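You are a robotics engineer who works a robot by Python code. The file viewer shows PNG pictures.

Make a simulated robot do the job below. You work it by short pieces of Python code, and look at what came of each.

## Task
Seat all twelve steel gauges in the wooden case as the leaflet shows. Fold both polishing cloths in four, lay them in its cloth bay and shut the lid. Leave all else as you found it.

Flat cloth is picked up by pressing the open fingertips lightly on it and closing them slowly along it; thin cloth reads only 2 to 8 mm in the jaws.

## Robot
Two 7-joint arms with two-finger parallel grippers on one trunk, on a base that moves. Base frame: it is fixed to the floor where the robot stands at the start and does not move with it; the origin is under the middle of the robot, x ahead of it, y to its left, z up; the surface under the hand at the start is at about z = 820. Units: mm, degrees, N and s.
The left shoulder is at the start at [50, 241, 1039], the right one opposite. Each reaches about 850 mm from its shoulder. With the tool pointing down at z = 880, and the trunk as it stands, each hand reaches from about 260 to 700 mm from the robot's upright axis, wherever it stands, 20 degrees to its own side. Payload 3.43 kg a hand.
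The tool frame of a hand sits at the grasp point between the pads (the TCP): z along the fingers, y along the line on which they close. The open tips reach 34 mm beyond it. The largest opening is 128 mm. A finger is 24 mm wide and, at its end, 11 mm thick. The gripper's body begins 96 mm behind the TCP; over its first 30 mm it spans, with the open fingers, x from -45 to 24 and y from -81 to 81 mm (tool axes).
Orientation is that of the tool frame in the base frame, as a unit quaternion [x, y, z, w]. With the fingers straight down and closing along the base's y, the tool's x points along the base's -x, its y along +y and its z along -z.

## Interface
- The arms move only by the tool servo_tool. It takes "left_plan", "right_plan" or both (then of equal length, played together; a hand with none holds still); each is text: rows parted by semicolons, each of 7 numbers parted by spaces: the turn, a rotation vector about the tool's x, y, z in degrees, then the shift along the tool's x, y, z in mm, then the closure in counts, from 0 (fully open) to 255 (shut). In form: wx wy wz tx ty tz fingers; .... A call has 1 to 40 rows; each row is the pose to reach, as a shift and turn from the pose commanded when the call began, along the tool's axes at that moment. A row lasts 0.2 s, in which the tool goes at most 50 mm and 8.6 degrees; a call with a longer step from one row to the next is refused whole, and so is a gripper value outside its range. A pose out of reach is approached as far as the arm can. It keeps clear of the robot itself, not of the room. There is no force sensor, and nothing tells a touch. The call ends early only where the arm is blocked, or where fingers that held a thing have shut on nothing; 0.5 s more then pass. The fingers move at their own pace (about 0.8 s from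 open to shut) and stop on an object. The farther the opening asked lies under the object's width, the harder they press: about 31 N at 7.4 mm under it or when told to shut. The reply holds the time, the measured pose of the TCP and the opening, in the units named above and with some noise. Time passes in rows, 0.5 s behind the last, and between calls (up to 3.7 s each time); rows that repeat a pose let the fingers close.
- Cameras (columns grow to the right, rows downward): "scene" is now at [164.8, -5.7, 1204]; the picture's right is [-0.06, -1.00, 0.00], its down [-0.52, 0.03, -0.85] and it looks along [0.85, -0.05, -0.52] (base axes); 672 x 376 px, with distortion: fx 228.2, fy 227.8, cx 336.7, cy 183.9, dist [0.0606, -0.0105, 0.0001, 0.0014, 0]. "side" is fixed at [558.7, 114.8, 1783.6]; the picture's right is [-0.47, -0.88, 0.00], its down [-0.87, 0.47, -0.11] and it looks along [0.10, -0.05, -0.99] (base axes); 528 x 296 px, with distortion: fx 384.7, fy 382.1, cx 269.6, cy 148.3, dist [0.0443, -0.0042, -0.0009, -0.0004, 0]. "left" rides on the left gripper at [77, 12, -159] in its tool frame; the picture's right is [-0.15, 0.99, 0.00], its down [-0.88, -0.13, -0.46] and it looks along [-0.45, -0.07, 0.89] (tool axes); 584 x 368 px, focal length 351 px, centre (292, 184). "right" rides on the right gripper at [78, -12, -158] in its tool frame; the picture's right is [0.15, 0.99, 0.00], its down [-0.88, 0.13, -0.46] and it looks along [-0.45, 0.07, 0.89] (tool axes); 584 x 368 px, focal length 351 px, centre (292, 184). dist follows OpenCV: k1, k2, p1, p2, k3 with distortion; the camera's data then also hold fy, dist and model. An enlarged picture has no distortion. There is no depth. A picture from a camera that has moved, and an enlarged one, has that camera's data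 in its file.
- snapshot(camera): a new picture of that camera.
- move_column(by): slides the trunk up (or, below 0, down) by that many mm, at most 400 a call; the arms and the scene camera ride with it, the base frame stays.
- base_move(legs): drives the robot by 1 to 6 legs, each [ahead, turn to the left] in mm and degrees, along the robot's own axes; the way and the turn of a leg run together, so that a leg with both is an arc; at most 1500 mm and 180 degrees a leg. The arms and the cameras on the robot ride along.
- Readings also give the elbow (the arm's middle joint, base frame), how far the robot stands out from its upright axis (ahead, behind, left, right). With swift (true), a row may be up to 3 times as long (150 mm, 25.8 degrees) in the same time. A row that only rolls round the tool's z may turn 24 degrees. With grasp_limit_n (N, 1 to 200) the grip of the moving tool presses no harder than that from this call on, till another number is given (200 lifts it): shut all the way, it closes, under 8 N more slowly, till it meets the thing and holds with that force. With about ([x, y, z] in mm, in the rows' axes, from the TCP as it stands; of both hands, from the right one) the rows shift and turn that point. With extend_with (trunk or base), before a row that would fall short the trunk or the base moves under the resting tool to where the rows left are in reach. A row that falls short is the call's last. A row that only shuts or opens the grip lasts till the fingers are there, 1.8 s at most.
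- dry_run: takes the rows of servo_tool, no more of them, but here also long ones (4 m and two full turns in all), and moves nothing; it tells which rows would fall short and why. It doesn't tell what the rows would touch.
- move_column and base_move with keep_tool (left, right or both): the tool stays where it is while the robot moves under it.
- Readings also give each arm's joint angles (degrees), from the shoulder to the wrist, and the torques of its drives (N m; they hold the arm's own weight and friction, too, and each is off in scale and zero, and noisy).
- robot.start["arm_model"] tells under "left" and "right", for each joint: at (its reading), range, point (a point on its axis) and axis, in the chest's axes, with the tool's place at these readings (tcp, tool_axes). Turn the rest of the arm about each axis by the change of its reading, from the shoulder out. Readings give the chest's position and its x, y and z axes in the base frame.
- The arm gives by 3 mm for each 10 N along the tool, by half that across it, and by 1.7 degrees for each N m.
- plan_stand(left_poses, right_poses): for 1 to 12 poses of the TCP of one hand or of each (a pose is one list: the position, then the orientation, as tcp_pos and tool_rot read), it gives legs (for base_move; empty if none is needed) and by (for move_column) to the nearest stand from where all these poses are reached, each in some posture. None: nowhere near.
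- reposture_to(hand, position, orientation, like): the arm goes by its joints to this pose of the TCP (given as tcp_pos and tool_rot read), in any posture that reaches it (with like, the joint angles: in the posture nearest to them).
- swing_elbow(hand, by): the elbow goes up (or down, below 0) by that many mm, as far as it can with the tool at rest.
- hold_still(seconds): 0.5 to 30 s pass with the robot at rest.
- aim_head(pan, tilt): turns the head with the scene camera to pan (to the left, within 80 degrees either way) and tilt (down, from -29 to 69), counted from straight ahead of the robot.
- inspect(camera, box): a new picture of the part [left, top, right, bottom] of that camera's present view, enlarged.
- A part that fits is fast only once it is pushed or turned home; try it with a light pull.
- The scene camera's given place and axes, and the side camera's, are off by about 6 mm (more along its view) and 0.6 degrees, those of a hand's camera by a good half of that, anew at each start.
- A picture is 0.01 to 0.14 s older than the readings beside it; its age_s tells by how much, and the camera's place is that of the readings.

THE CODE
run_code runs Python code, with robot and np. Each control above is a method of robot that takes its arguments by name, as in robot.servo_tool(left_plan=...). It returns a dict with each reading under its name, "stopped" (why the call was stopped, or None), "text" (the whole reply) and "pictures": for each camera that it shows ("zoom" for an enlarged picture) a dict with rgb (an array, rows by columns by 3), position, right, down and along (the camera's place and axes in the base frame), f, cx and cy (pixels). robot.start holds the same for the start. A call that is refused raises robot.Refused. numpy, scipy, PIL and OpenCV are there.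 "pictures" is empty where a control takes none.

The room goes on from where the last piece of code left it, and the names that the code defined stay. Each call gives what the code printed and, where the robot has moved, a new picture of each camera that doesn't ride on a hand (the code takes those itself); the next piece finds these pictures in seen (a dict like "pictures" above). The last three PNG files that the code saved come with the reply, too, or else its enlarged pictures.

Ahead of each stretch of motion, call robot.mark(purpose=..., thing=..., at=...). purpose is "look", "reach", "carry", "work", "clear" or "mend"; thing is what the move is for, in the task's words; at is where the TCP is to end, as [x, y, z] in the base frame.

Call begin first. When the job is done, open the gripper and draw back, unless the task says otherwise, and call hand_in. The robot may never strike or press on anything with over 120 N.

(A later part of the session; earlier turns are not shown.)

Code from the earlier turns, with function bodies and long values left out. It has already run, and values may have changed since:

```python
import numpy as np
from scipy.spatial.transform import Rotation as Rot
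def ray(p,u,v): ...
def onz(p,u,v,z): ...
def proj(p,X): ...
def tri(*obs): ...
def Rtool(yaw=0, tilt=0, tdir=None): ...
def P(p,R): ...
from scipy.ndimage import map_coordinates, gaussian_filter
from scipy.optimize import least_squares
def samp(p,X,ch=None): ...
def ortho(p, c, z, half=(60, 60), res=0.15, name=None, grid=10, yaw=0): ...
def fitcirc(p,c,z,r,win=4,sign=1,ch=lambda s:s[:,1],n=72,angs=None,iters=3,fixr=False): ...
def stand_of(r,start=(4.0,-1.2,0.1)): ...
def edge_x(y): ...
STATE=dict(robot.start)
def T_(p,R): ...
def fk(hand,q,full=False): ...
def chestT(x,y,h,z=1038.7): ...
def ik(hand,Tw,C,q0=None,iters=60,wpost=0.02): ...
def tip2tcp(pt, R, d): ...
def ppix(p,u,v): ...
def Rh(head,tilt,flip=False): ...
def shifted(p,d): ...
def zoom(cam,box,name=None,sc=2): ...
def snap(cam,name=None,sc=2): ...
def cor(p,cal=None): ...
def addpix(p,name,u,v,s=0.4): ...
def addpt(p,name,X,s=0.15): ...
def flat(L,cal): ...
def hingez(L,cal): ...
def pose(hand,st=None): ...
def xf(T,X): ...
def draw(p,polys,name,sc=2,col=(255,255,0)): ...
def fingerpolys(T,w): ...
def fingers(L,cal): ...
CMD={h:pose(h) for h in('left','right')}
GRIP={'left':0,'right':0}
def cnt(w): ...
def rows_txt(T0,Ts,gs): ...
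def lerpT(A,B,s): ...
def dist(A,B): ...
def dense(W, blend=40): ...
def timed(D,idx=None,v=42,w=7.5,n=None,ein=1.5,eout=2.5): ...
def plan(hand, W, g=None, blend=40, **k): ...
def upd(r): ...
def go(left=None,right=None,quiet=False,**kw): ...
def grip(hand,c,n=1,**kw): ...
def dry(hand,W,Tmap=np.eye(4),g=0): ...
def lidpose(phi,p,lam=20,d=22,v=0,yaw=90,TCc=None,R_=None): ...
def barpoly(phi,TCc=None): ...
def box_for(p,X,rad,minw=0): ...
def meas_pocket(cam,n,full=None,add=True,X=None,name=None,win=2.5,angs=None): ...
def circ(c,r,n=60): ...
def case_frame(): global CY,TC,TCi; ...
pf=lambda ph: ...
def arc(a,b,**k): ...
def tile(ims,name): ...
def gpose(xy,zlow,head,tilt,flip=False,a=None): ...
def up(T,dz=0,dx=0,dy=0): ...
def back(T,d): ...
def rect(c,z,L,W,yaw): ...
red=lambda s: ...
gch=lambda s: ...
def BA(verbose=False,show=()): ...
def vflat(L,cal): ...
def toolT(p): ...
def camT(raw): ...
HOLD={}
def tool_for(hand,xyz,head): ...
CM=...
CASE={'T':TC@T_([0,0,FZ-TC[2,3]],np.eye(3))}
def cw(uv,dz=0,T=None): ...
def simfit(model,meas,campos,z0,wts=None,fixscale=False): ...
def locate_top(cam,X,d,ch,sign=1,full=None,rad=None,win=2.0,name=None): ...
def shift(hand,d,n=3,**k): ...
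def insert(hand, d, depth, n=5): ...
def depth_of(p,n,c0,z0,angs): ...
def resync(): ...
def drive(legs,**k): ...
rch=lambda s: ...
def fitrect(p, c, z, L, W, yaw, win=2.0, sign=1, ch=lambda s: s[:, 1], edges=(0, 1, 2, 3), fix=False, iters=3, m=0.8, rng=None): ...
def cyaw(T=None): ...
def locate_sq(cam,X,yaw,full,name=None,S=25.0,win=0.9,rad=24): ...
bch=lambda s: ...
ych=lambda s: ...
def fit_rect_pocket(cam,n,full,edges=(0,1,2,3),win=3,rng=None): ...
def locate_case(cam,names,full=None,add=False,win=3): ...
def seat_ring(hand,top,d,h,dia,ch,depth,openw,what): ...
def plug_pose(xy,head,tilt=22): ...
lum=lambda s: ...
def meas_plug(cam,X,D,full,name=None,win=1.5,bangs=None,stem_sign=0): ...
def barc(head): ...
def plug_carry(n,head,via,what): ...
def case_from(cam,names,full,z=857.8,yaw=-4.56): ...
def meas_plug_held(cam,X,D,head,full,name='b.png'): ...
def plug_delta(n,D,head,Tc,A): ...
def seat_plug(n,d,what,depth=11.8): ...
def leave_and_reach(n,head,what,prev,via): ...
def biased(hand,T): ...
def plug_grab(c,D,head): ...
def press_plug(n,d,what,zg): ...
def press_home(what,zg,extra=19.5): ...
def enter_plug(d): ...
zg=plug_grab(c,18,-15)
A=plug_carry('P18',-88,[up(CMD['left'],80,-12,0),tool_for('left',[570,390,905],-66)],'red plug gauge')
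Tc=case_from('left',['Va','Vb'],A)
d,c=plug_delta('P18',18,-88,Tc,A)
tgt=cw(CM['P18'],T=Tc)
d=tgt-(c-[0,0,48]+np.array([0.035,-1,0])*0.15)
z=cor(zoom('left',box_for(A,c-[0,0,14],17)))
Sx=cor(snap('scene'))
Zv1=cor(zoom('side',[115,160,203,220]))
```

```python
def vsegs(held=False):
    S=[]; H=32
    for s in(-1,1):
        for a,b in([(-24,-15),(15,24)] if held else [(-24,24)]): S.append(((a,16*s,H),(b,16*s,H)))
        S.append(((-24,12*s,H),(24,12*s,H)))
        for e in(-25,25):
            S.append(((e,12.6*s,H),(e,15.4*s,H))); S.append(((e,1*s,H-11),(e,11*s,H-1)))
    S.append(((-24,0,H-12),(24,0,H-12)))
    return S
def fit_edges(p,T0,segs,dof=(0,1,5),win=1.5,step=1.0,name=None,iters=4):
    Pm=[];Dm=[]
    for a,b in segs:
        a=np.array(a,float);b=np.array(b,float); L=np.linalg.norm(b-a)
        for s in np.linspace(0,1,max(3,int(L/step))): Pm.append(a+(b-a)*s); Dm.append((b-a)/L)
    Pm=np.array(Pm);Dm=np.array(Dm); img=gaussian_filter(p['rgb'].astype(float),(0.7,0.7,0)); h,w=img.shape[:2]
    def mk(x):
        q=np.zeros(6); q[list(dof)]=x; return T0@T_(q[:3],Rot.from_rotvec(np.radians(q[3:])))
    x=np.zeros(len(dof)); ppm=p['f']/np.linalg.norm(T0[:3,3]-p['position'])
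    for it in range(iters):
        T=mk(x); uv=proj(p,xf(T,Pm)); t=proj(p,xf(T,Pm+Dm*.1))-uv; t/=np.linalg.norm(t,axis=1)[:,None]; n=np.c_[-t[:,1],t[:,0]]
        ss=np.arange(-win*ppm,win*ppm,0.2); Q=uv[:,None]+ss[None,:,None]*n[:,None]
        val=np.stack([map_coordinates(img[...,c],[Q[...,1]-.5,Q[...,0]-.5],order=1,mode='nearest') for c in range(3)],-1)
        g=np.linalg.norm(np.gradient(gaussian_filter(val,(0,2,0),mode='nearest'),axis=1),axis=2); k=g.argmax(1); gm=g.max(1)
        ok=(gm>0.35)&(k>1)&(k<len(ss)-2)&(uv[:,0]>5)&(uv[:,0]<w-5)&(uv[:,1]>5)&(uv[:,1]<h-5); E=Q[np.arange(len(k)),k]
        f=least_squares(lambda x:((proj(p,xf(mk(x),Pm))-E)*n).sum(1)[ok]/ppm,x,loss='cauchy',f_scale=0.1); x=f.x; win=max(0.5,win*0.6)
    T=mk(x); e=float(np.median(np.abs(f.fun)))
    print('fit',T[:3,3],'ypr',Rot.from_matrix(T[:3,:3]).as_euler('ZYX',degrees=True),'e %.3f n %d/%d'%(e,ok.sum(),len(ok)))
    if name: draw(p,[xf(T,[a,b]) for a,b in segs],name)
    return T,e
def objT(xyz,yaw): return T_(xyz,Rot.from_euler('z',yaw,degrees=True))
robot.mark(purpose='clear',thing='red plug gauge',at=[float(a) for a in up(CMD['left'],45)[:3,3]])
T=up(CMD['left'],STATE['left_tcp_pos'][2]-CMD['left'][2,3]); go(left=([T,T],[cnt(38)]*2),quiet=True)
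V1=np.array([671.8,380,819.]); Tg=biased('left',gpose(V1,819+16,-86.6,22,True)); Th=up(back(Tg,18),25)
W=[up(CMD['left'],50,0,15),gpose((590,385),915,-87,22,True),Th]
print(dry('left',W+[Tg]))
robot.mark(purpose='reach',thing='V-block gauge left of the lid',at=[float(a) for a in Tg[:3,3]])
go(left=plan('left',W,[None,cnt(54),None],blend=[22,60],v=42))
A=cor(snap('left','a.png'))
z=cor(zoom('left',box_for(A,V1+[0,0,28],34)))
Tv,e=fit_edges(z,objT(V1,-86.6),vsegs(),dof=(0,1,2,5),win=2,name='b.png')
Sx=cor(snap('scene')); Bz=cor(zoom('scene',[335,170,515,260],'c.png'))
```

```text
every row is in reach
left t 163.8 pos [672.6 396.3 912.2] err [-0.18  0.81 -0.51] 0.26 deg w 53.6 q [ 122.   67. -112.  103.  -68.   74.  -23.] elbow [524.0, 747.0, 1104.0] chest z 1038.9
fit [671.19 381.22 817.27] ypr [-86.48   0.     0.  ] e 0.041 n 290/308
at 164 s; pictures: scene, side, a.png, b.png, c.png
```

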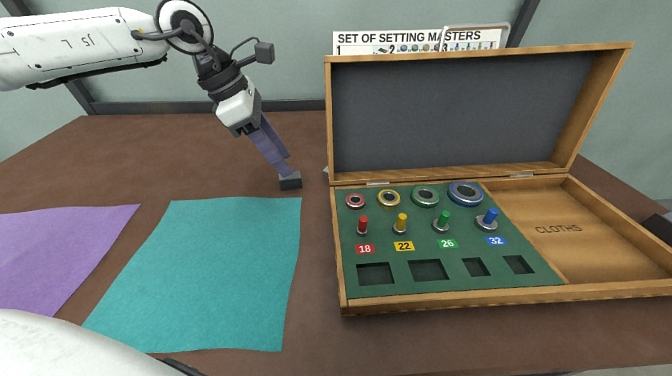

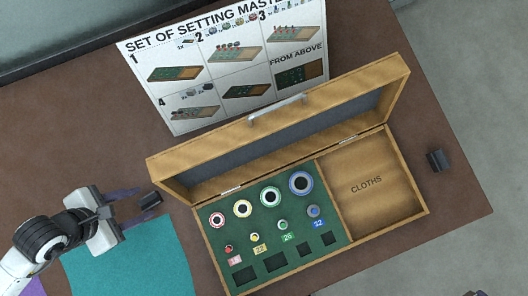

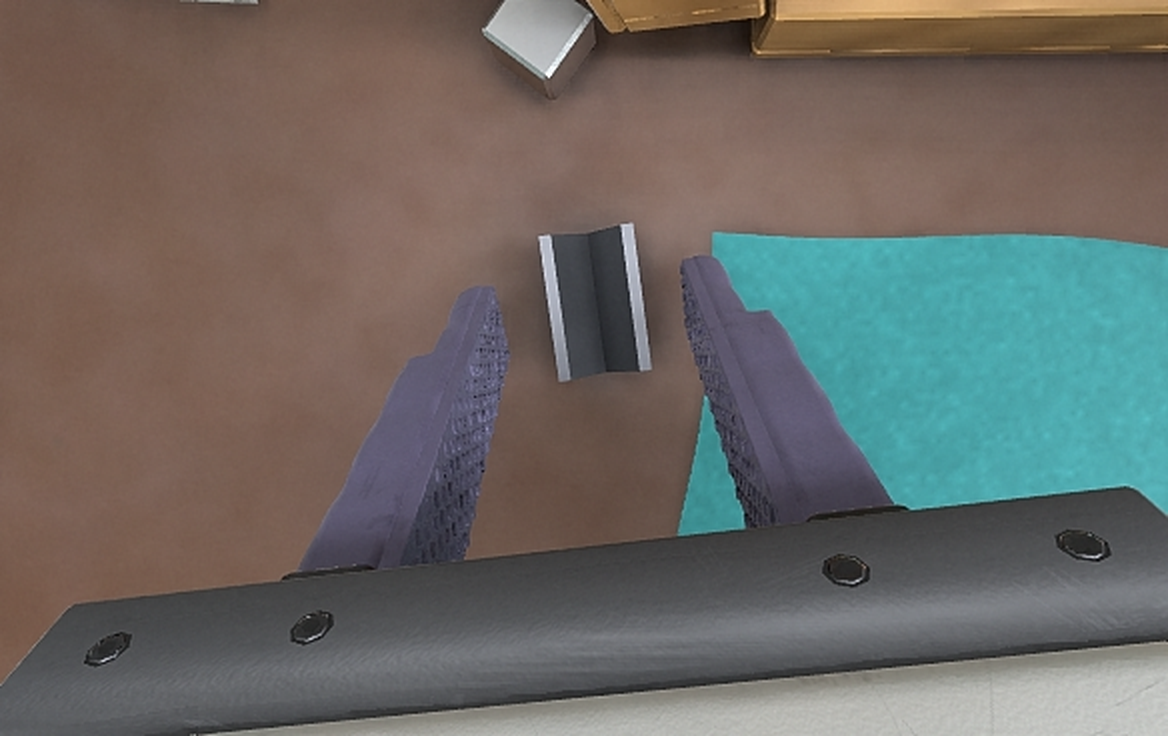

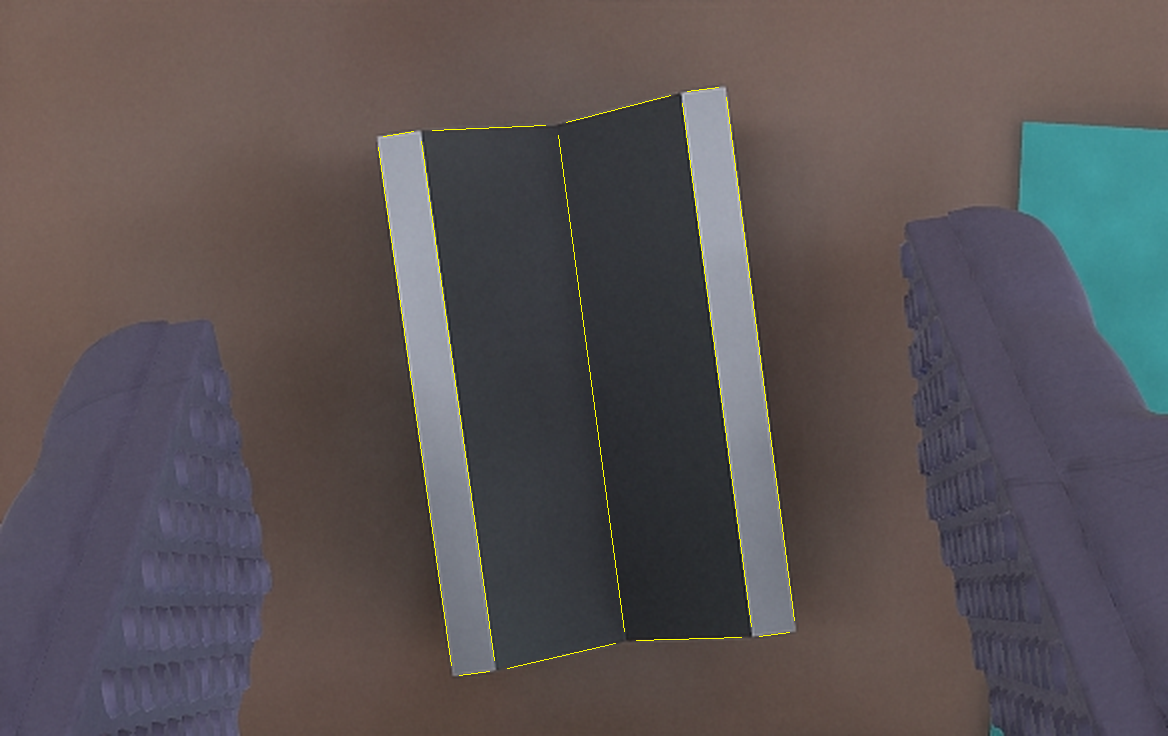

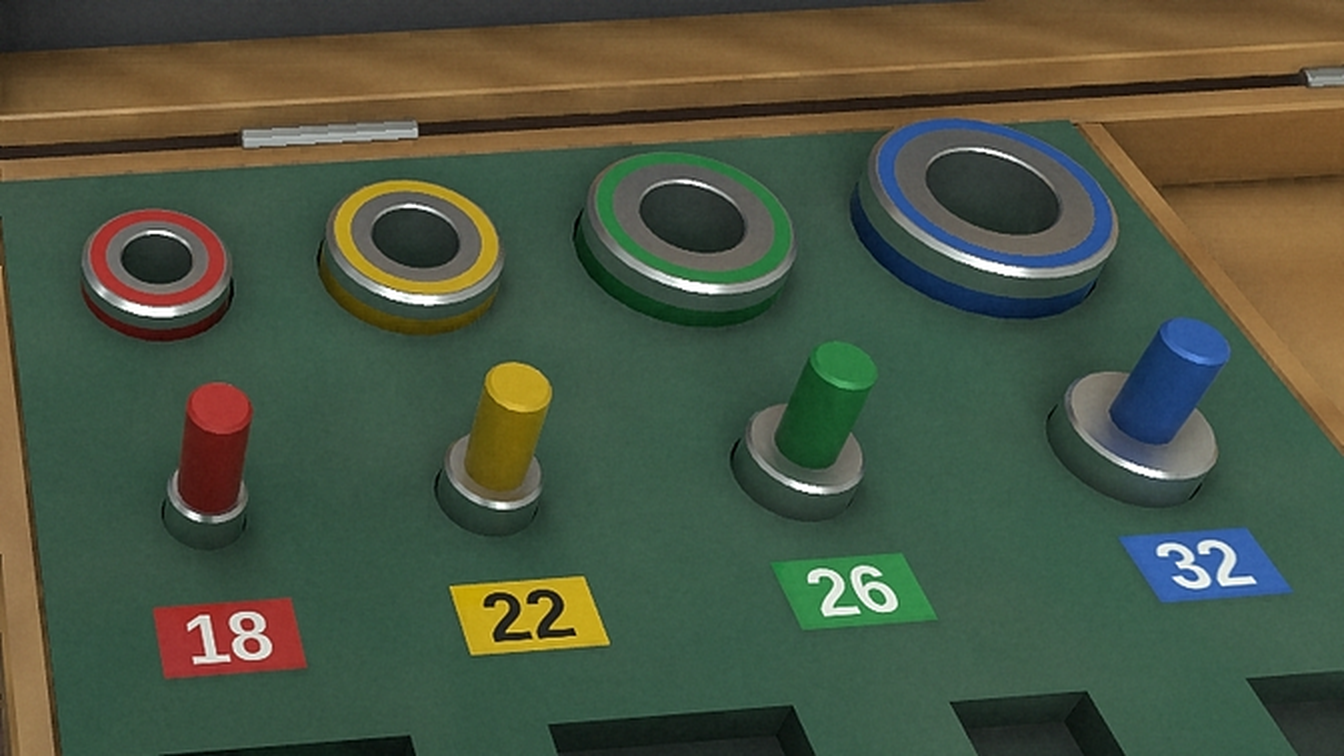

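```python
def check_heights():
    Sx=cor(snap('scene')); Sd=cor(snap('side'))
    Ts={}
    for cam,F in(('scene',Sx),('side',Sd)): Ts[cam]=case_from(cam,['Ca','Cb','Va'],F,z=857.6)
    for n,ch,dia,h in[('R18',rch,25.92,10.5),('R22',ych,32.9,10.5),('R26',gch,39.88,14),('R32',bch,47.86,14),('P18',None,11.9,37),('P22',None,11.9,37),('P26',None,11.9,37),('P32',None,11.9,37)]:
        ob=[]
        for cam,F in(('scene',Sx),('side',Sd)):
            X=cw(CM[n],h,Ts[cam]); z=cor(zoom(cam,box_for(F,X,dia/2+8)))
            c,r,e=fitcirc(z,X,X[2],dia/2,win=1.6 if ch else 0.9,sign=1 if ch else (-1),ch=ch or (lambda s:s.max(1)),fixr=True)
            o=xf(np.linalg.inv(Ts[cam]),z['position'])[0]; dd=xf(np.linalg.inv(Ts[cam]),c)[0]-o; ob.append((o,dd/np.linalg.norm(dd),e))
        Am=sum(np.eye(3)-np.outer(d,d) for o,d,e in ob); b=sum((np.eye(3)-np.outer(d,d))@o for o,d,e in ob); X=np.linalg.solve(Am,b)
        print(n,'off centre',X[:2]-CM[n],'top over felt %.2f'%X[2],[round(e,2) for o,d,e in ob])
Tsave=CASE['T'].copy(); check_heights(); CASE['T']=Tsave
```

```text
Ca [391.6   41.38] yaw -4.60 L 29.57 W 29.57 e 0.02 off [ 1.27 -0.02]
   Cb [396.73 105.12] yaw -4.56 L 29.56 W 29.59 e 0.02 off [ 1.37 -0.08]
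   Va [402.52 177.94] yaw -4.58 L 33.58 W 51.58 e 0.02 off [ 1.34 -0.04]
   Ca [392.57  42.13] yaw -4.57 L 29.49 W 29.49 e 0.06 off [2.24 0.73]
   Cb [397.6  105.95] yaw -4.57 L 29.50 W 29.50 e 0.03 off [2.24 0.76]
   Va [403.48 178.53] yaw -4.59 L 33.48 W 51.53 e 0.03 off [2.29 0.55]
R18 off centre [0.04 0.56] top over felt 10.05 [0.05, 0.08]
R22 off centre [ 0.26 -0.72] top over felt 11.75 [0.05, 0.1]
R26 off centre [-0.32 -0.49] top over felt 13.49 [0.05, 0.05]
R32 off centre [ 0.34 -0.04] top over felt 15.39 [0.1, 0.05]
P18 off centre [ 0.11 -0.2 ] top over felt 37.03 [0.54, 0.05]
P22 off centre [ 0.16 -0.5 ] top over felt 36.27 [0.55, 0.05]
P26 off centre [ 0.13 -0.8 ] top over felt 36.31 [0.49, 0.05]
P32 off centre [ 0.46 -0.62] top over felt 36.53 [0.61, 0.1]
at 164 s; pictures: 489_zoom.png, 490_zoom.png, 491_zoom.png
```

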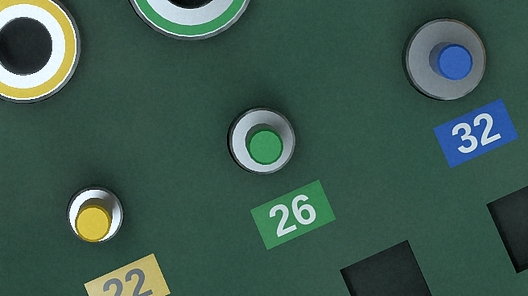

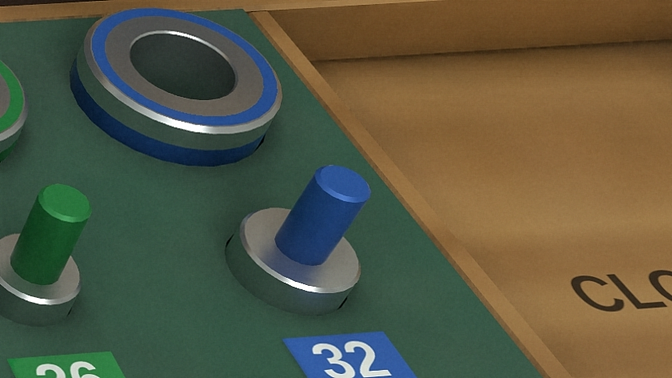

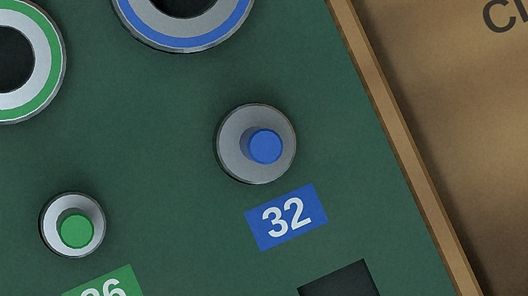

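```python
def yaw_of(T): return np.degrees(np.arctan2(T[1,0],T[0,0]))
Tg=biased('left',gpose(Tv[:3,3],Tv[2,3]+16.5,yaw_of(Tv),22,True))
go(left=plan('left',[up(back(Tg,4),13),Tg],v=30,blend=12),quiet=True)
grip('left',255)
A=cor(snap('left')); z=cor(zoom('left',box_for(A,Tv[:3,3]+[0,0,28],34)))
Tv1,e=fit_edges(z,Tv,vsegs(True),dof=(0,1,2,5),win=1.5)
HOLD['left']=np.linalg.inv(CMD['left'])@Tv1; print(HOLD['left'][:3,3])
tg=cw(CM['Vb']); Th=tool_for('left',tg+[0,0,7],cyaw()-90)
W=[up(CMD['left'],70,-10,5),tool_for('left',[520,345,905],-90),up(Th,40,6,8),Th]
t=dry('left',W,g=255); print(t)
if 30<STATE['left_grip_width']<33 and 'every row' in t:
    robot.mark(purpose='carry',thing='V-block gauge',at=[float(a) for a in up(Th,-19)[:3,3]])
    go(left=plan('left',W,255,blend=[30,70,24],v=40,eout=4))
    A=cor(snap('left','a.png'))
    To=pose('left')@HOLD['left']; z=cor(zoom('left',box_for(A,To[:3,3]+[0,0,24],36)))
    Tv2,e=fit_edges(z,To,vsegs(True),dof=(0,1,2,4,5),win=1.5,name='b.png')
```

```text
left t 165.7 pos [672.7 390.5 869.7] err [ 0.15  0.52 -0.09] 0.19 deg w 31.7 q [ 116.   68. -114.  104.  -72.   68.  -22.] elbow [528.0, 745.0, 1092.0] chest z 1038.9
fit [671.2  381.26 817.13] ypr [-86.57   0.     0.  ] e 0.037 n 236/248
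[-11.74   1.89  52.06]
every row is in reach
left t 168.7 pos [409.6 266.3 917.6] err [-0.45  0.13  0.13] 0.17 deg w 31.7 q [ 129.   39. -106.  134.  -71.   57.   28.] elbow [540.0, 622.0, 1194.0] chest z 1037.9
fit [407.09 257.29 865.  ] ypr [-94.62   0.21  -0.01] e 0.030 n 240/248
at 169 s; pictures: scene, side, a.png, b.png
```

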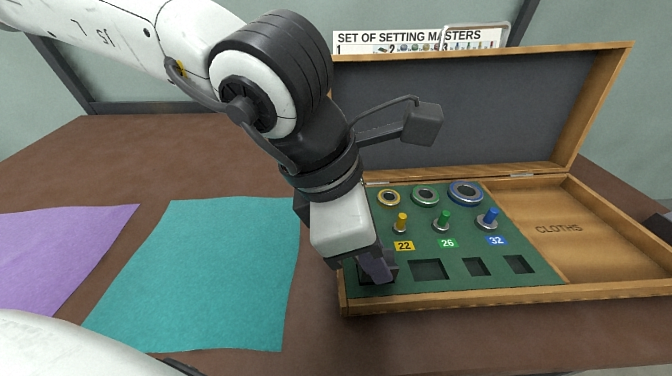

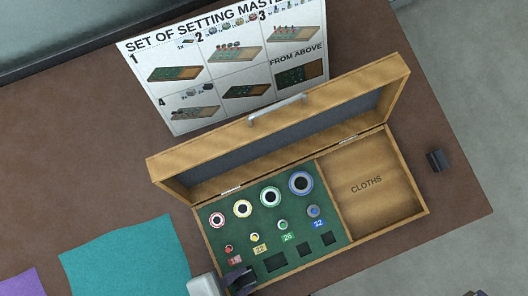

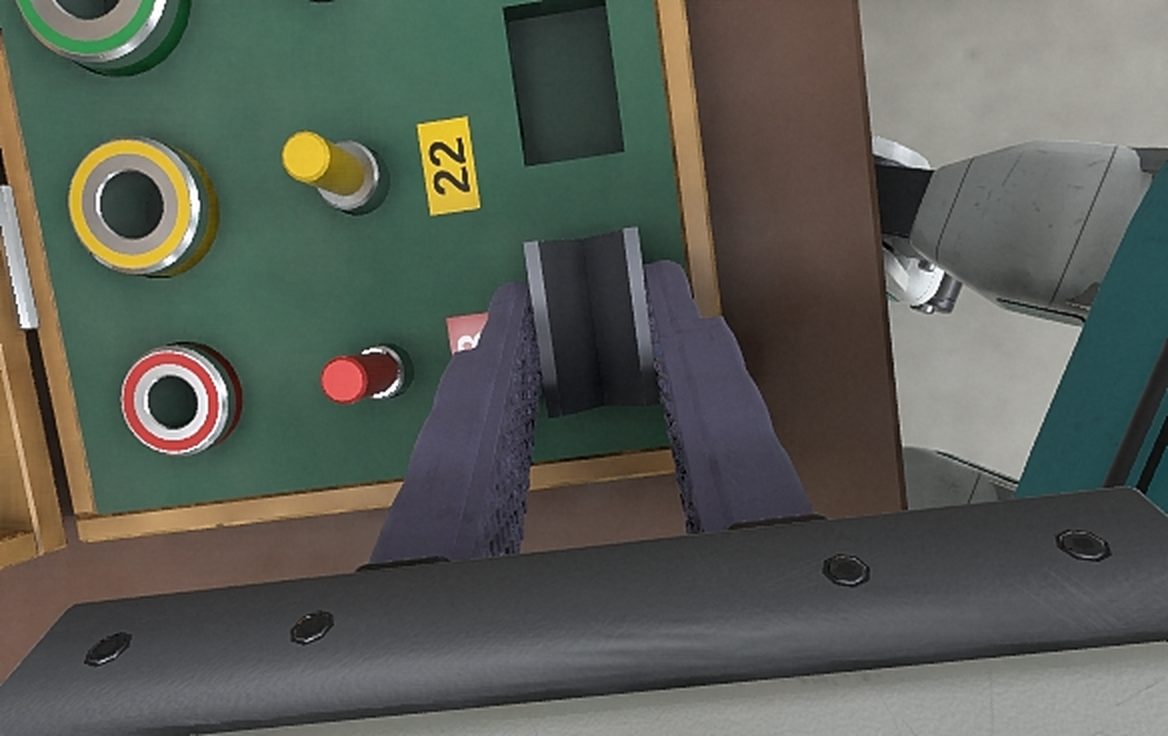

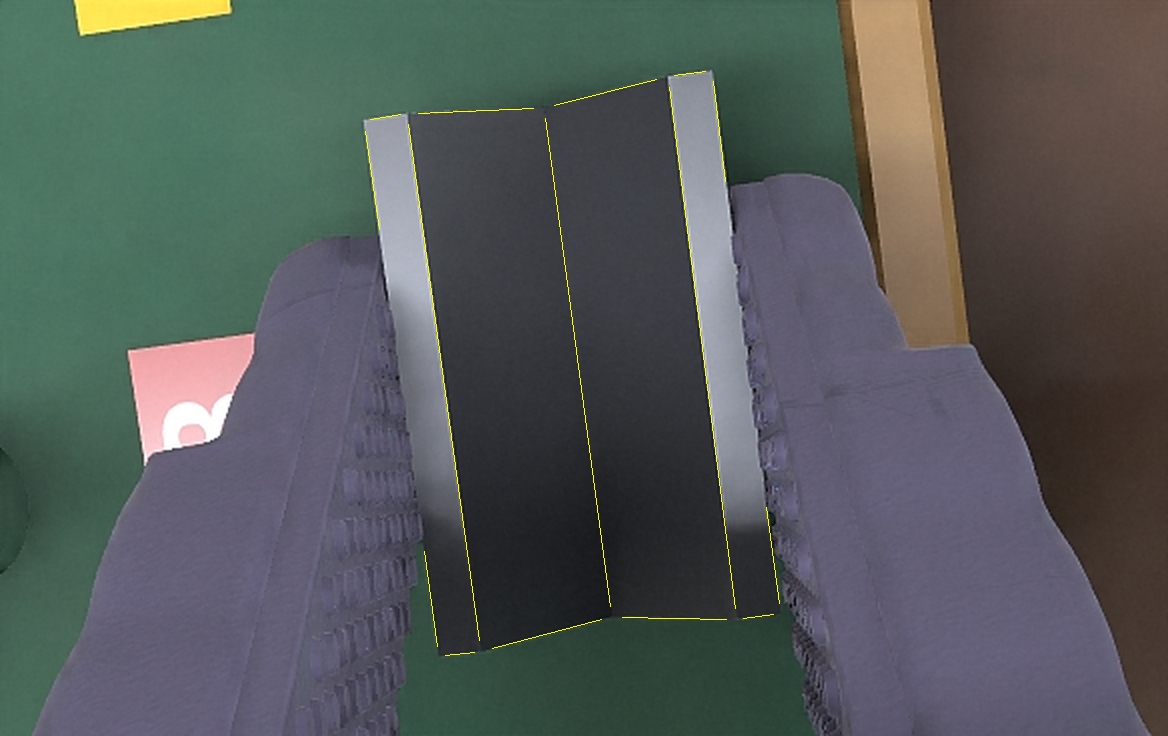

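```python
Tc=case_from('left',[('Va',(0,1,2))],A,z=857.6)
d=cw(CM['Vb'],T=Tc)-Tv2[:3,3]; print('delta',d,'dyaw',cyaw()-90-yaw_of(Tv2))
CASE['T']=Tc
if np.hypot(*d[:2])<2:
    zin=STATE['left_tcp_pos'][2]+d[2]; insert('left',d,11.8,n=5); print('entered',zin-STATE['left_tcp_pos'][2],STATE['left_joint torques'])
    Sx=cor(snap('scene')); Bz=cor(zoom('scene',box_for(Sx,cw(CM['Vb'],10),45),'b.png'))
```

```text
Va [401.13 177.99] yaw -4.60 L 33.60 W 51.60 e 0.06 off [-0.05  0.01]
delta [ 0.35  0.44 -7.4 ] dyaw 0.05639672164963372
left t 170.0 pos [410.7 267.2 898.7] err [0.3  0.58 0.43] 0.17 deg w 31.7 q [ 128.   39. -108.  135.  -76.   56.   29.] elbow [545.0, 618.0, 1187.1] chest z 1037.9
entered 11.502378058208365 [6.02, 0.07, 7.68, -4.35, -0.31, -0.68, -0.02]
at 170 s; pictures: scene, side, b.png
```

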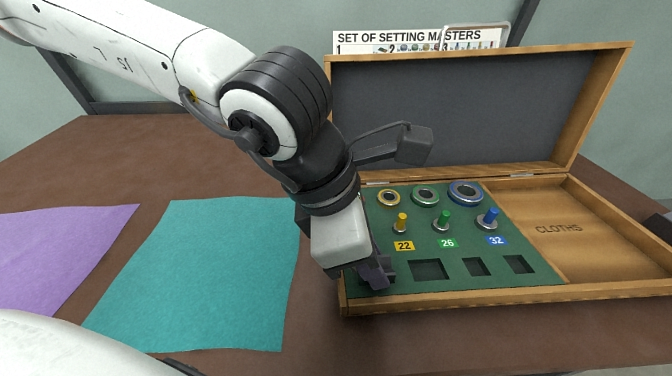

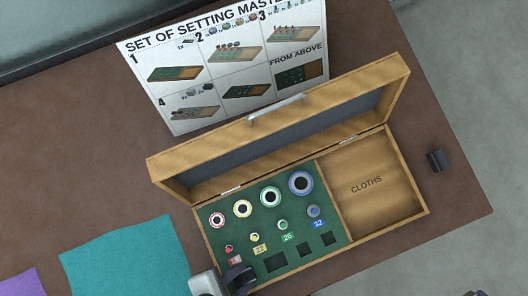

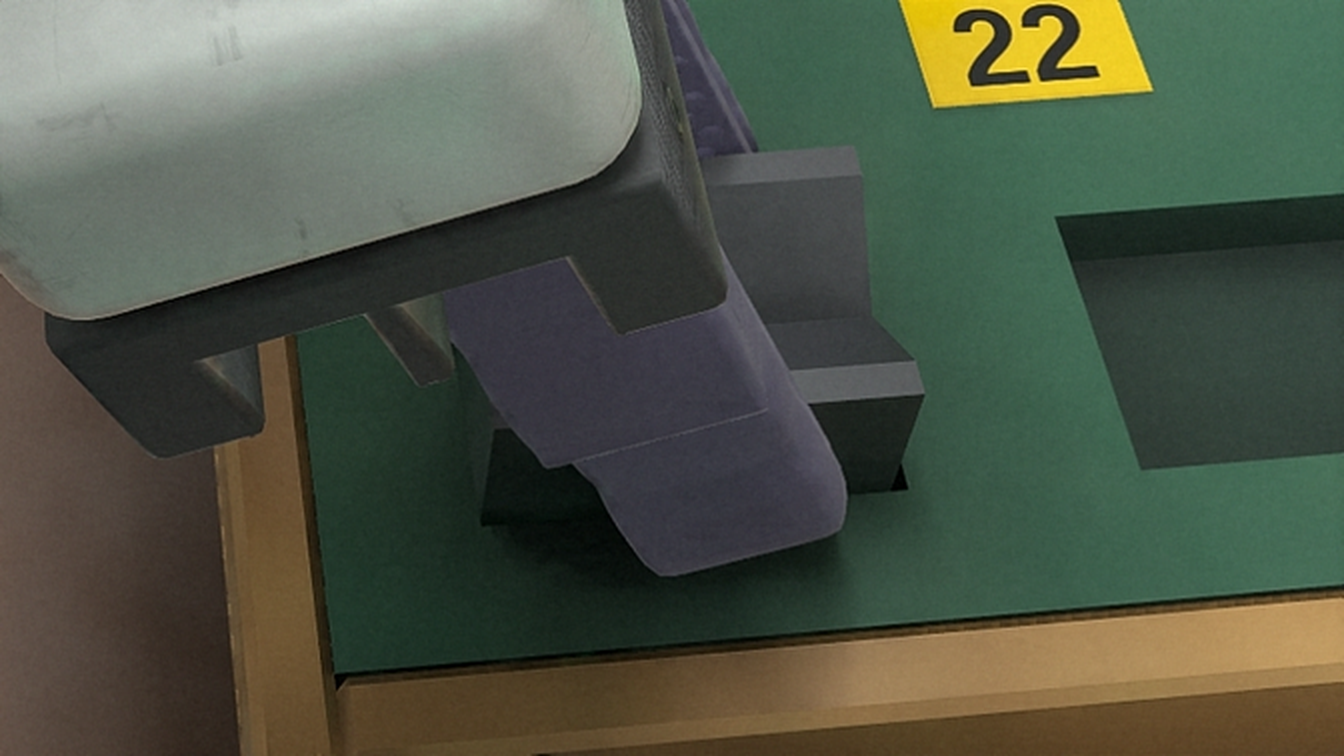

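```python
def boxpts(lo,hi,st=3):
    g=[np.linspace(a,b,max(2,int((b-a)/st)+1)) for a,b in zip(lo,hi)]; X=np.stack(np.meshgrid(*g,indexing='ij'),-1).reshape(-1,3)
    m=np.zeros(len(X),bool)
    for i in range(3): m|=(X[:,i]==g[i][0])|(X[:,i]==g[i][-1])
    return X[m]
def handpts(w,hand='left'):
    s=1 if hand=='left' else -1
    P_={'finger':np.vstack([boxpts((-12,w/2,-5),(12,w/2+11,36),2),boxpts((-12,-w/2-11,-5),(12,-w/2,36),2),boxpts((-13,w/2,-96),(13,w/2+19,-5)),boxpts((-13,-w/2-19,-96),(13,-w/2,-5))]),
        'body':np.vstack([boxpts((-24,-64,-150),(24,64,-96),5),boxpts((-50,-22,-150),(-20,22,-110),5),boxpts((-42,-42,-280),(42,42,-150),6)]),
        'cam':boxpts((55,s*12-26,-200),(112,s*12+26,-145),5)}
    return P_
def lid_dist(X,phi=105):
    Th_=CASE['T']@T_([0,0,1.8],Rot.from_euler('y',phi,degrees=True)); L=xf(np.linalg.inv(Th_),X)
    lo=np.array([-241,-260,0]); hi=np.array([0,260,53]); dd=np.maximum(np.maximum(lo-L,L-hi),0); return np.linalg.norm(dd,axis=1)
def clearance(T,w,hand='left'): return {k:round(float(lid_dist(xf(T,v)).min()),1) for k,v in handpts(w,hand).items()}
CU2=np.array([684,284,817.5]); 
for tilt in(35,45):
    for sh in(4,8,11):
        h=np.radians(-131); Tg=biased('left',gpose(CU2[:2]-sh*np.array([np.cos(h),np.sin(h)]),CU2[2]+12,-131,tilt,True,a=3))
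        print(tilt,sh,clearance(Tg,38),'leading corner',((xf(Tg,[12,0,34])[0]-CU2)@[np.cos(h),np.sin(h),0]).round(1),xf(Tg,[12,0,34])[0][2].round(1))
Tl=CASE['T']@T_([0,0,1.8],Rot.from_euler('y',105,degrees=True))
edges=[xf(Tl,[[0,260,0],[-241,260,0],[-241,260,53],[0,260,53],[0,260,0]]),xf(Tl,[[0,260,53],[0,200,53]])]
Sx=cor(snap('scene')); z=cor(zoom('side',[130,140,230,215])); draw(z,edges,'a.png')
```

```text
35 4 {'finger': 2.0, 'body': 47.2, 'cam': 0.0} leading corner 8.3 843.3
35 8 {'finger': 5.3, 'body': 51.2, 'cam': 0.0} leading corner 4.3 843.3
35 11 {'finger': 7.7, 'body': 54.1, 'cam': 0.0} leading corner 1.3 843.3
45 4 {'finger': 1.1, 'body': 68.8, 'cam': 26.6} leading corner 6.6 846.5
45 8 {'finger': 5.0, 'body': 72.8, 'cam': 30.6} leading corner 2.6 846.5
45 11 {'finger': 7.9, 'body': 75.7, 'cam': 33.5} leading corner -0.4 846.5
at 170 s; pictures: a.png
```

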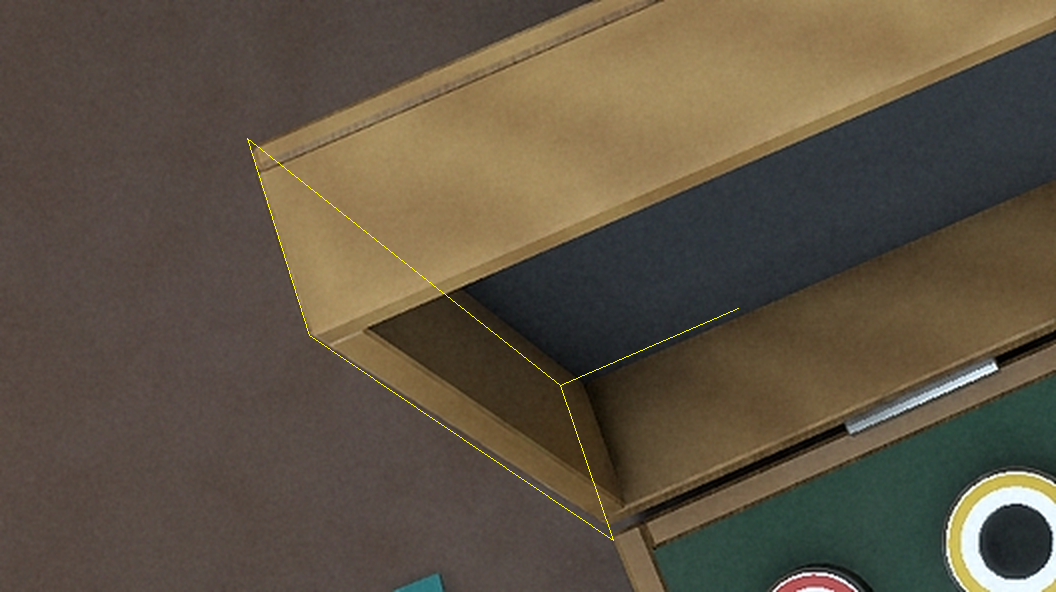

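```python
def cube2pose(c,hd,sh=5,zl=7):
    h=np.radians(hd); return biased('left',gpose(c[:2]-sh*np.array([np.cos(h),np.sin(h)]),c[2]+zl,hd,45,True,a=3))
Tg=cube2pose(CU2,-131); print(clearance(Tg,38)); Th=up(back(Tg,35),8)
W=[up(CMD['left'],55,0,15),gpose((580,400),915,-105,30,True),up(back(Th,40),10,-20,20),Th]
Ts,gs=plan('left',W,[None,cnt(40),None,None],blend=[22,70,35],v=42)
print([min(clearance(T,50).values()) for T in Ts]); t=dry('left',W+[Tg]); print(t)
robot.mark(purpose='clear',thing='V-block gauge',at=[float(a) for a in W[0][:3,3]])
grip('left',cnt(44),quiet=True)
Ts,gs=plan('left',W,[None,cnt(40),None,None],blend=[22,70,35],v=42)
robot.mark(purpose='reach',thing='cube gauge behind the lid',at=[float(a) for a in Tg[:3,3]])
if 'every row' in t: go(left=(Ts,gs))
A=cor(snap('left','a.png'))
c3,yw,z=locate_sq('left',CU2+[0,0,28],-41,A,'b.png',win=1.2)
```

```text
{'finger': 5.4, 'body': 70.6, 'cam': 28.3}
[160.4, 164.6, 137.7, 109.3, 85.7, 70.7, 62.6, 57.6, 45.9, 40.3, 41.9, 27.9, 22.8]
every row is in reach
left t 173.6 pos [719.3 321.8 889.8] err [-0.03  0.05  0.02] 0.26 deg w 40.7 q [  97.   44. -102.   52.  -36.   90.  -94.] elbow [582.0, 619.0, 1065.0] chest z 1038.9
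sq [684.26 284.57 845.5 ] yaw -41.03 L 26.34 W 24.95 e 0.02 -> [685.88 286.76 850.84]
at 174 s; pictures: scene, side, a.png, b.png
```

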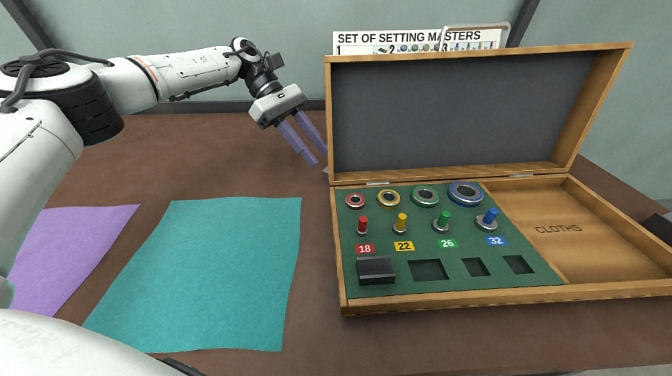

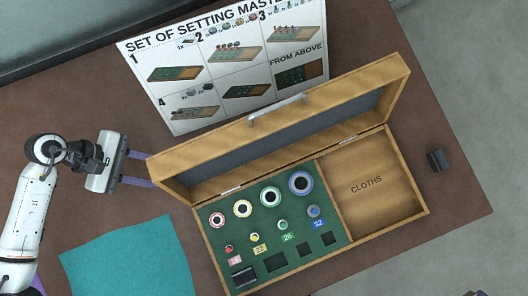

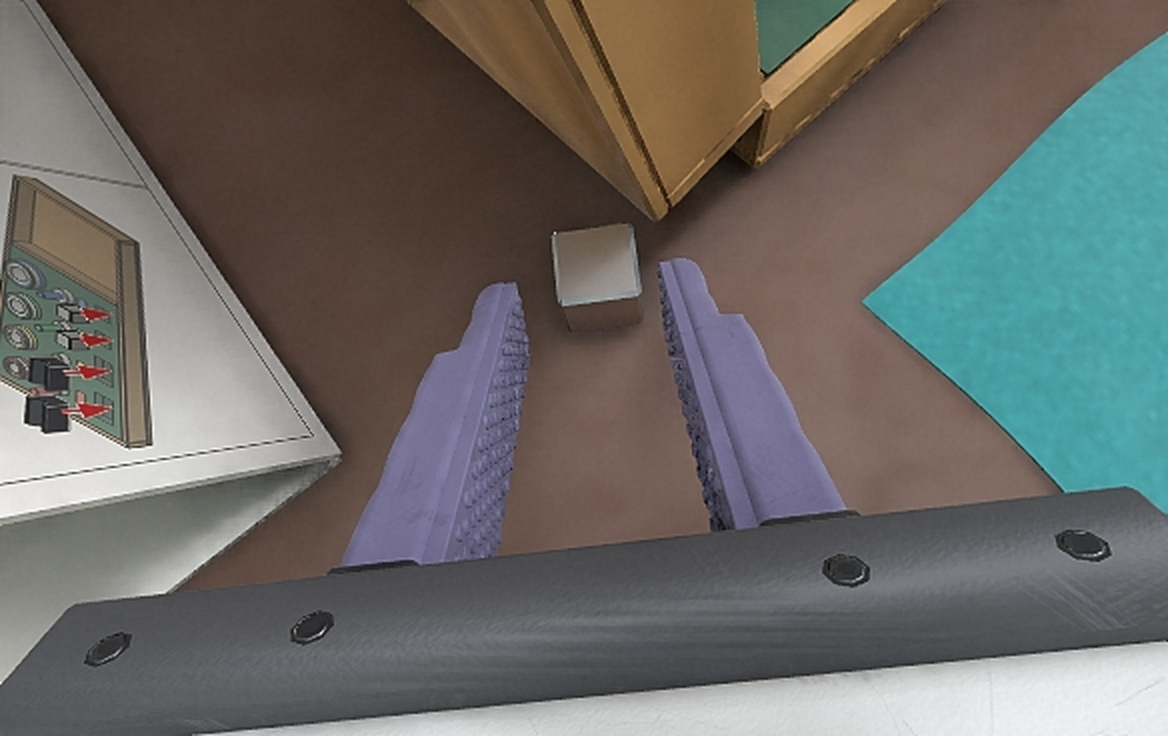

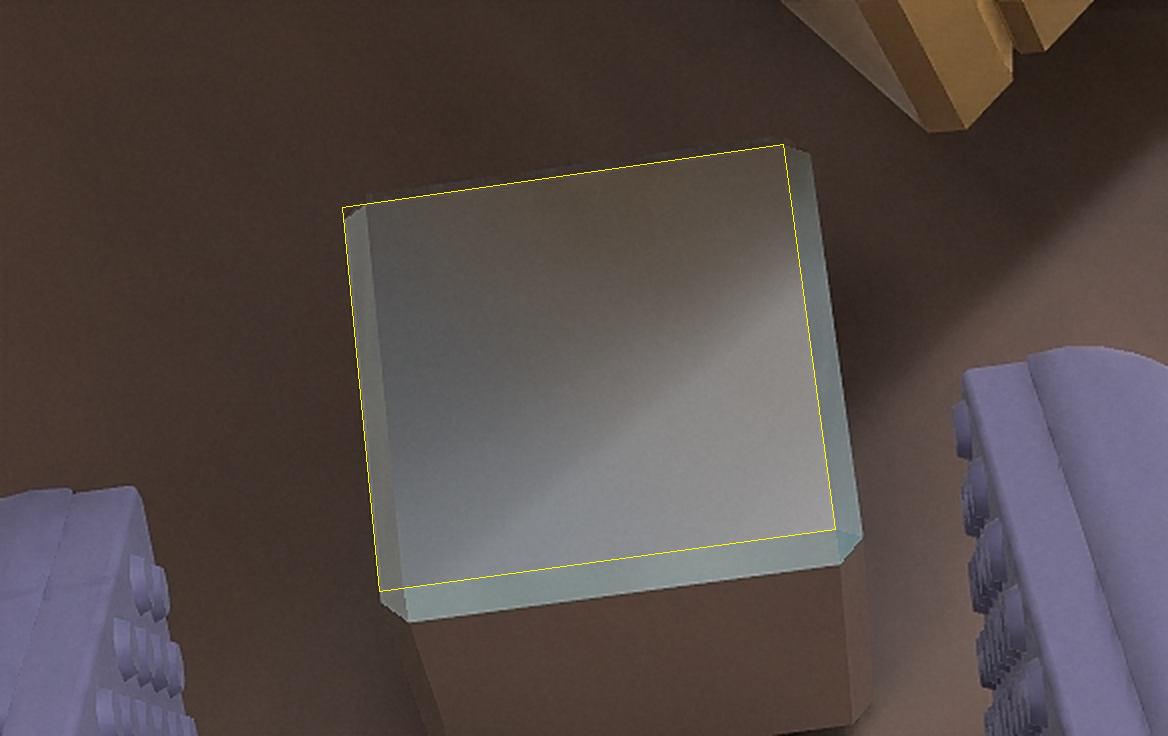

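```python
import inspect as _i
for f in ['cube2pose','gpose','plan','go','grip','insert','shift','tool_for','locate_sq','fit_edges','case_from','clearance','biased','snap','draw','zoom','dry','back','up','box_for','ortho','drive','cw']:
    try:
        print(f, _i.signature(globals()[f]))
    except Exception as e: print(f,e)
print(pose('left')); print(CMD['left']); print(GRIP); print(HOLD)
p=snap('left','l.png')
Tg=cube2pose(np.array([683.75,285.0,817.5]),-131)
print(Tg)
print(clearance(Tg,38,'left'),clearance(Tg,40.7,'left'))
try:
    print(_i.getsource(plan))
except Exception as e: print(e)
```

```text
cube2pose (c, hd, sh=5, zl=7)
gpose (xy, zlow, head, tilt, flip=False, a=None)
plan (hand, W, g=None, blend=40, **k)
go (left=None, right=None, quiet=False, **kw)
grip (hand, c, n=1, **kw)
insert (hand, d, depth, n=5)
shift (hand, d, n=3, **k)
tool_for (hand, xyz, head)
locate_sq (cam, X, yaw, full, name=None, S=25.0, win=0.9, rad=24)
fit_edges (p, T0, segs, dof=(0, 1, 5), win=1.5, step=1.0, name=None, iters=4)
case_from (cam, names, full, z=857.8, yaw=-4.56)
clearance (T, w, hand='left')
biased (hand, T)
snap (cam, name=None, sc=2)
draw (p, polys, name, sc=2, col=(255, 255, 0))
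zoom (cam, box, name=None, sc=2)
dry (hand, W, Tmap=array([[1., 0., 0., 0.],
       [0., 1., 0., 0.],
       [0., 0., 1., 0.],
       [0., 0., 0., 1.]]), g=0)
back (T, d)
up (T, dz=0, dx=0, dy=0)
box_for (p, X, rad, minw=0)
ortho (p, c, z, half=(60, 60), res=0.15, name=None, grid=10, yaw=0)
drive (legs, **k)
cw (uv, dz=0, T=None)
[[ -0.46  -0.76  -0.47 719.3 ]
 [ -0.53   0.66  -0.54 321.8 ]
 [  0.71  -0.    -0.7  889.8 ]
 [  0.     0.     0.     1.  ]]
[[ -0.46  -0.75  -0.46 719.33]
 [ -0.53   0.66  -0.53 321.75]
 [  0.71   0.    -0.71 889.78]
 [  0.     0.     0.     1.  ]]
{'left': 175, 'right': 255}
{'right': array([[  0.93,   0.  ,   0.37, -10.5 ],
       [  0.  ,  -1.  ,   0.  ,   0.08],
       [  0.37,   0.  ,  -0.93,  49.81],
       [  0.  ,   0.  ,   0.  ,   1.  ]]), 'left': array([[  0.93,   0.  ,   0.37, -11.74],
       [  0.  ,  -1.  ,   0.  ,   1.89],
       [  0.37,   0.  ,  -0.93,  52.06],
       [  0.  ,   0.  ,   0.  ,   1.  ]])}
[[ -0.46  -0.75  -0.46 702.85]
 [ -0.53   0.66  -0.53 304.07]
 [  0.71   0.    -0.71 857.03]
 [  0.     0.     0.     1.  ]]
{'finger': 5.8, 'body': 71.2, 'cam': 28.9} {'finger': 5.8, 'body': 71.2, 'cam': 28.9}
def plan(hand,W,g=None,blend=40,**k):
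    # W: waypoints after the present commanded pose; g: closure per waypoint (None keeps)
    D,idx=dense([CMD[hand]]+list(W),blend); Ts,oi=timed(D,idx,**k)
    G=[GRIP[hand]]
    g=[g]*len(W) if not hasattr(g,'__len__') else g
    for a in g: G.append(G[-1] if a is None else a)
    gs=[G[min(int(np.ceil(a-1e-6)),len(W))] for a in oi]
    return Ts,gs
at 174 s; pictures: l.png
```

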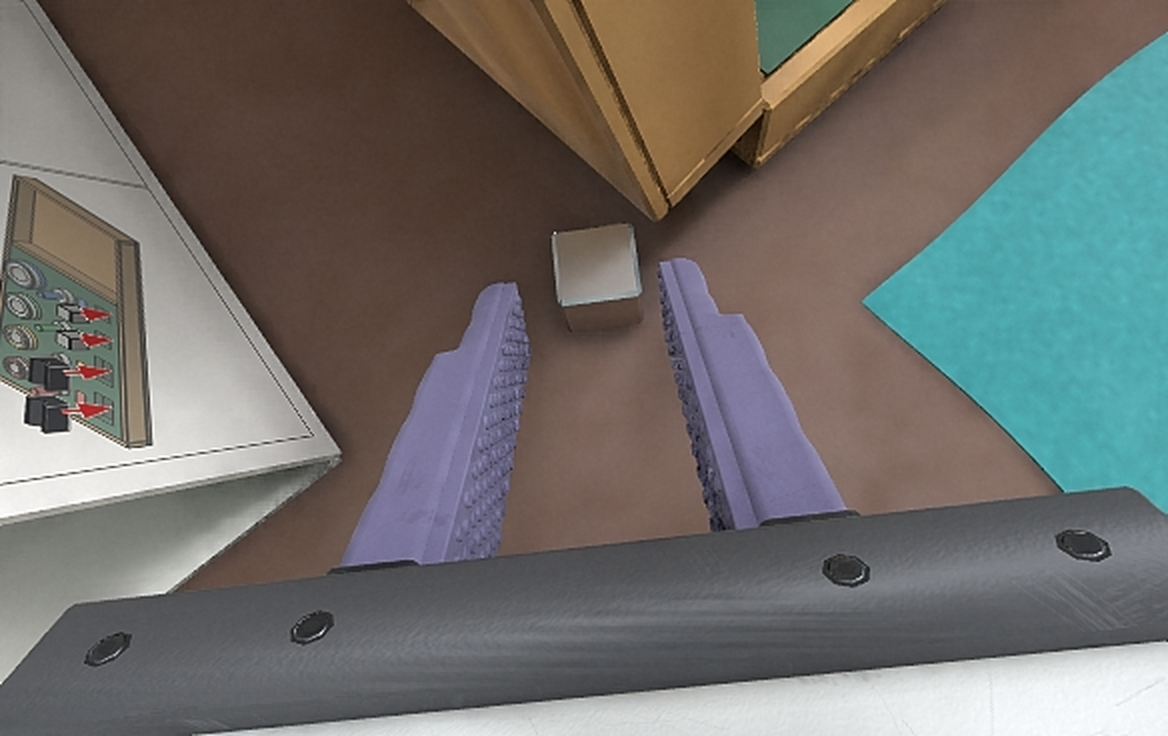

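```python
F=cor(snap('left'))
X=np.array([683.75,285.0,845.5])
z=cor(zoom('left',box_for(F,X,45)))
draw(z,[rect(X,845.5,25,25,-41),rect(X,817.5,28,28,-41)]+fingerpolys(Tg@T_([0,1.9,0],np.eye(3)),40),'a.png')
print(CASE['T'], CM)
```

```text
[[  1.     0.08   0.   588.49]
 [ -0.08   1.    -0.    37.74]
 [ -0.     0.     1.   857.6 ]
 [  0.     0.     0.     1.  ]] {'R32': (-52, -5.1), 'R26': (-52, 74.9), 'R22': (-52, 146.9), 'R18': (-52, 211.9), 'P32': (-124, -5.1), 'P26': (-124, 74.9), 'P22': (-124, 146.9), 'P18': (-124, 211.9), 'Ca': (np.float64(-197.8784737286225), np.float64(-12.093926003441325)), 'Cb': (np.float64(-197.93645595377683), np.float64(51.8939909045435)), 'Va': (np.float64(-197.91630222135944), np.float64(124.91411812210379)), 'Vb': (np.float64(-197.96290222362393), np.float64(204.9095113702566))}
at 174 s; pictures: a.png
```

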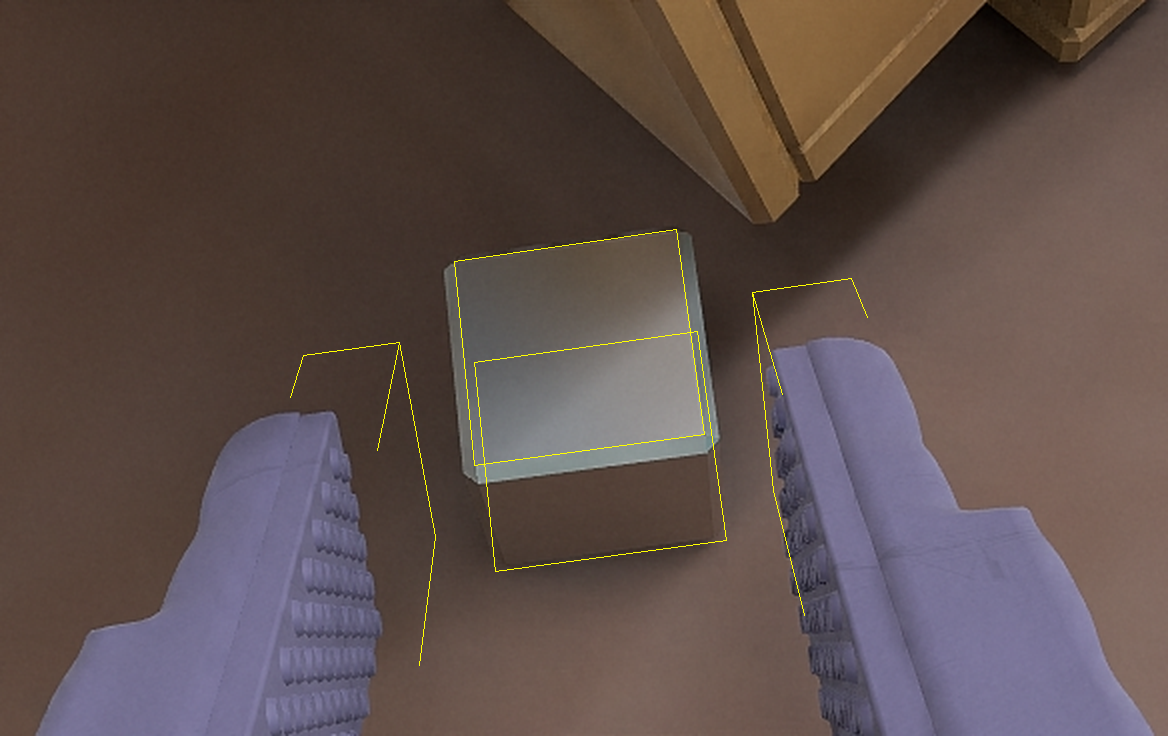

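```python
for zl,sh in [(7,5),(9,5),(9,7),(11,7),(13,7),(13,9)]:
    T=cube2pose(np.array([683.75,285.0,817.5]),-131,sh,zl); print(zl,sh,clearance(T,38,'left'))
print([clearance(lerpT(CMD['left'],back(Tg,10),s),39,'left')['finger'] for s in (0,.3,.6,1)])
```

```text
7 5 {'finger': 5.8, 'body': 71.2, 'cam': 28.9}
9 5 {'finger': 4.5, 'body': 70.9, 'cam': 28.7}
9 7 {'finger': 5.8, 'body': 72.8, 'cam': 30.6}
11 7 {'finger': 4.9, 'body': 72.5, 'cam': 30.4}
13 7 {'finger': 4.5, 'body': 72.2, 'cam': 30.1}
13 9 {'finger': 6.5, 'body': 74.2, 'cam': 32.1}
[22.1, 18.3, 14.4, 9.2]
at 174 s; pictures: none, as the robot has not moved
```

```python
C2=np.array([683.75,285.0,817.5])
Tg=cube2pose(C2,-131,6,9)
robot.mark(purpose='reach',thing='steel cube gauge behind the lid',at=[float(a) for a in Tg[:3,3]])
go(left=plan('left',[back(Tg,12),Tg],g=[cnt(38),cnt(38)],blend=10,v=22))
grip('left',255,grasp_limit_n=200)
p=snap('left','l.png')
```

```text
left t 174.7 pos [702.9 305.5 859.1] err [-0.6   0.67  0.07] 0.22 deg w 37.4 q [  96.   44. -105.   58.  -35.   84.  -93.] elbow [582.0, 622.0, 1058.0] chest z 1038.9
left t 175.5 pos [703.  305.4 859. ] err [-0.5   0.57 -0.03] 0.26 deg w 27.4 q [  96.   44. -105.   58.  -35.   84.  -93.] elbow [582.0, 622.0, 1058.0] chest z 1038.8
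at 176 s; pictures: scene, side, l.png
```

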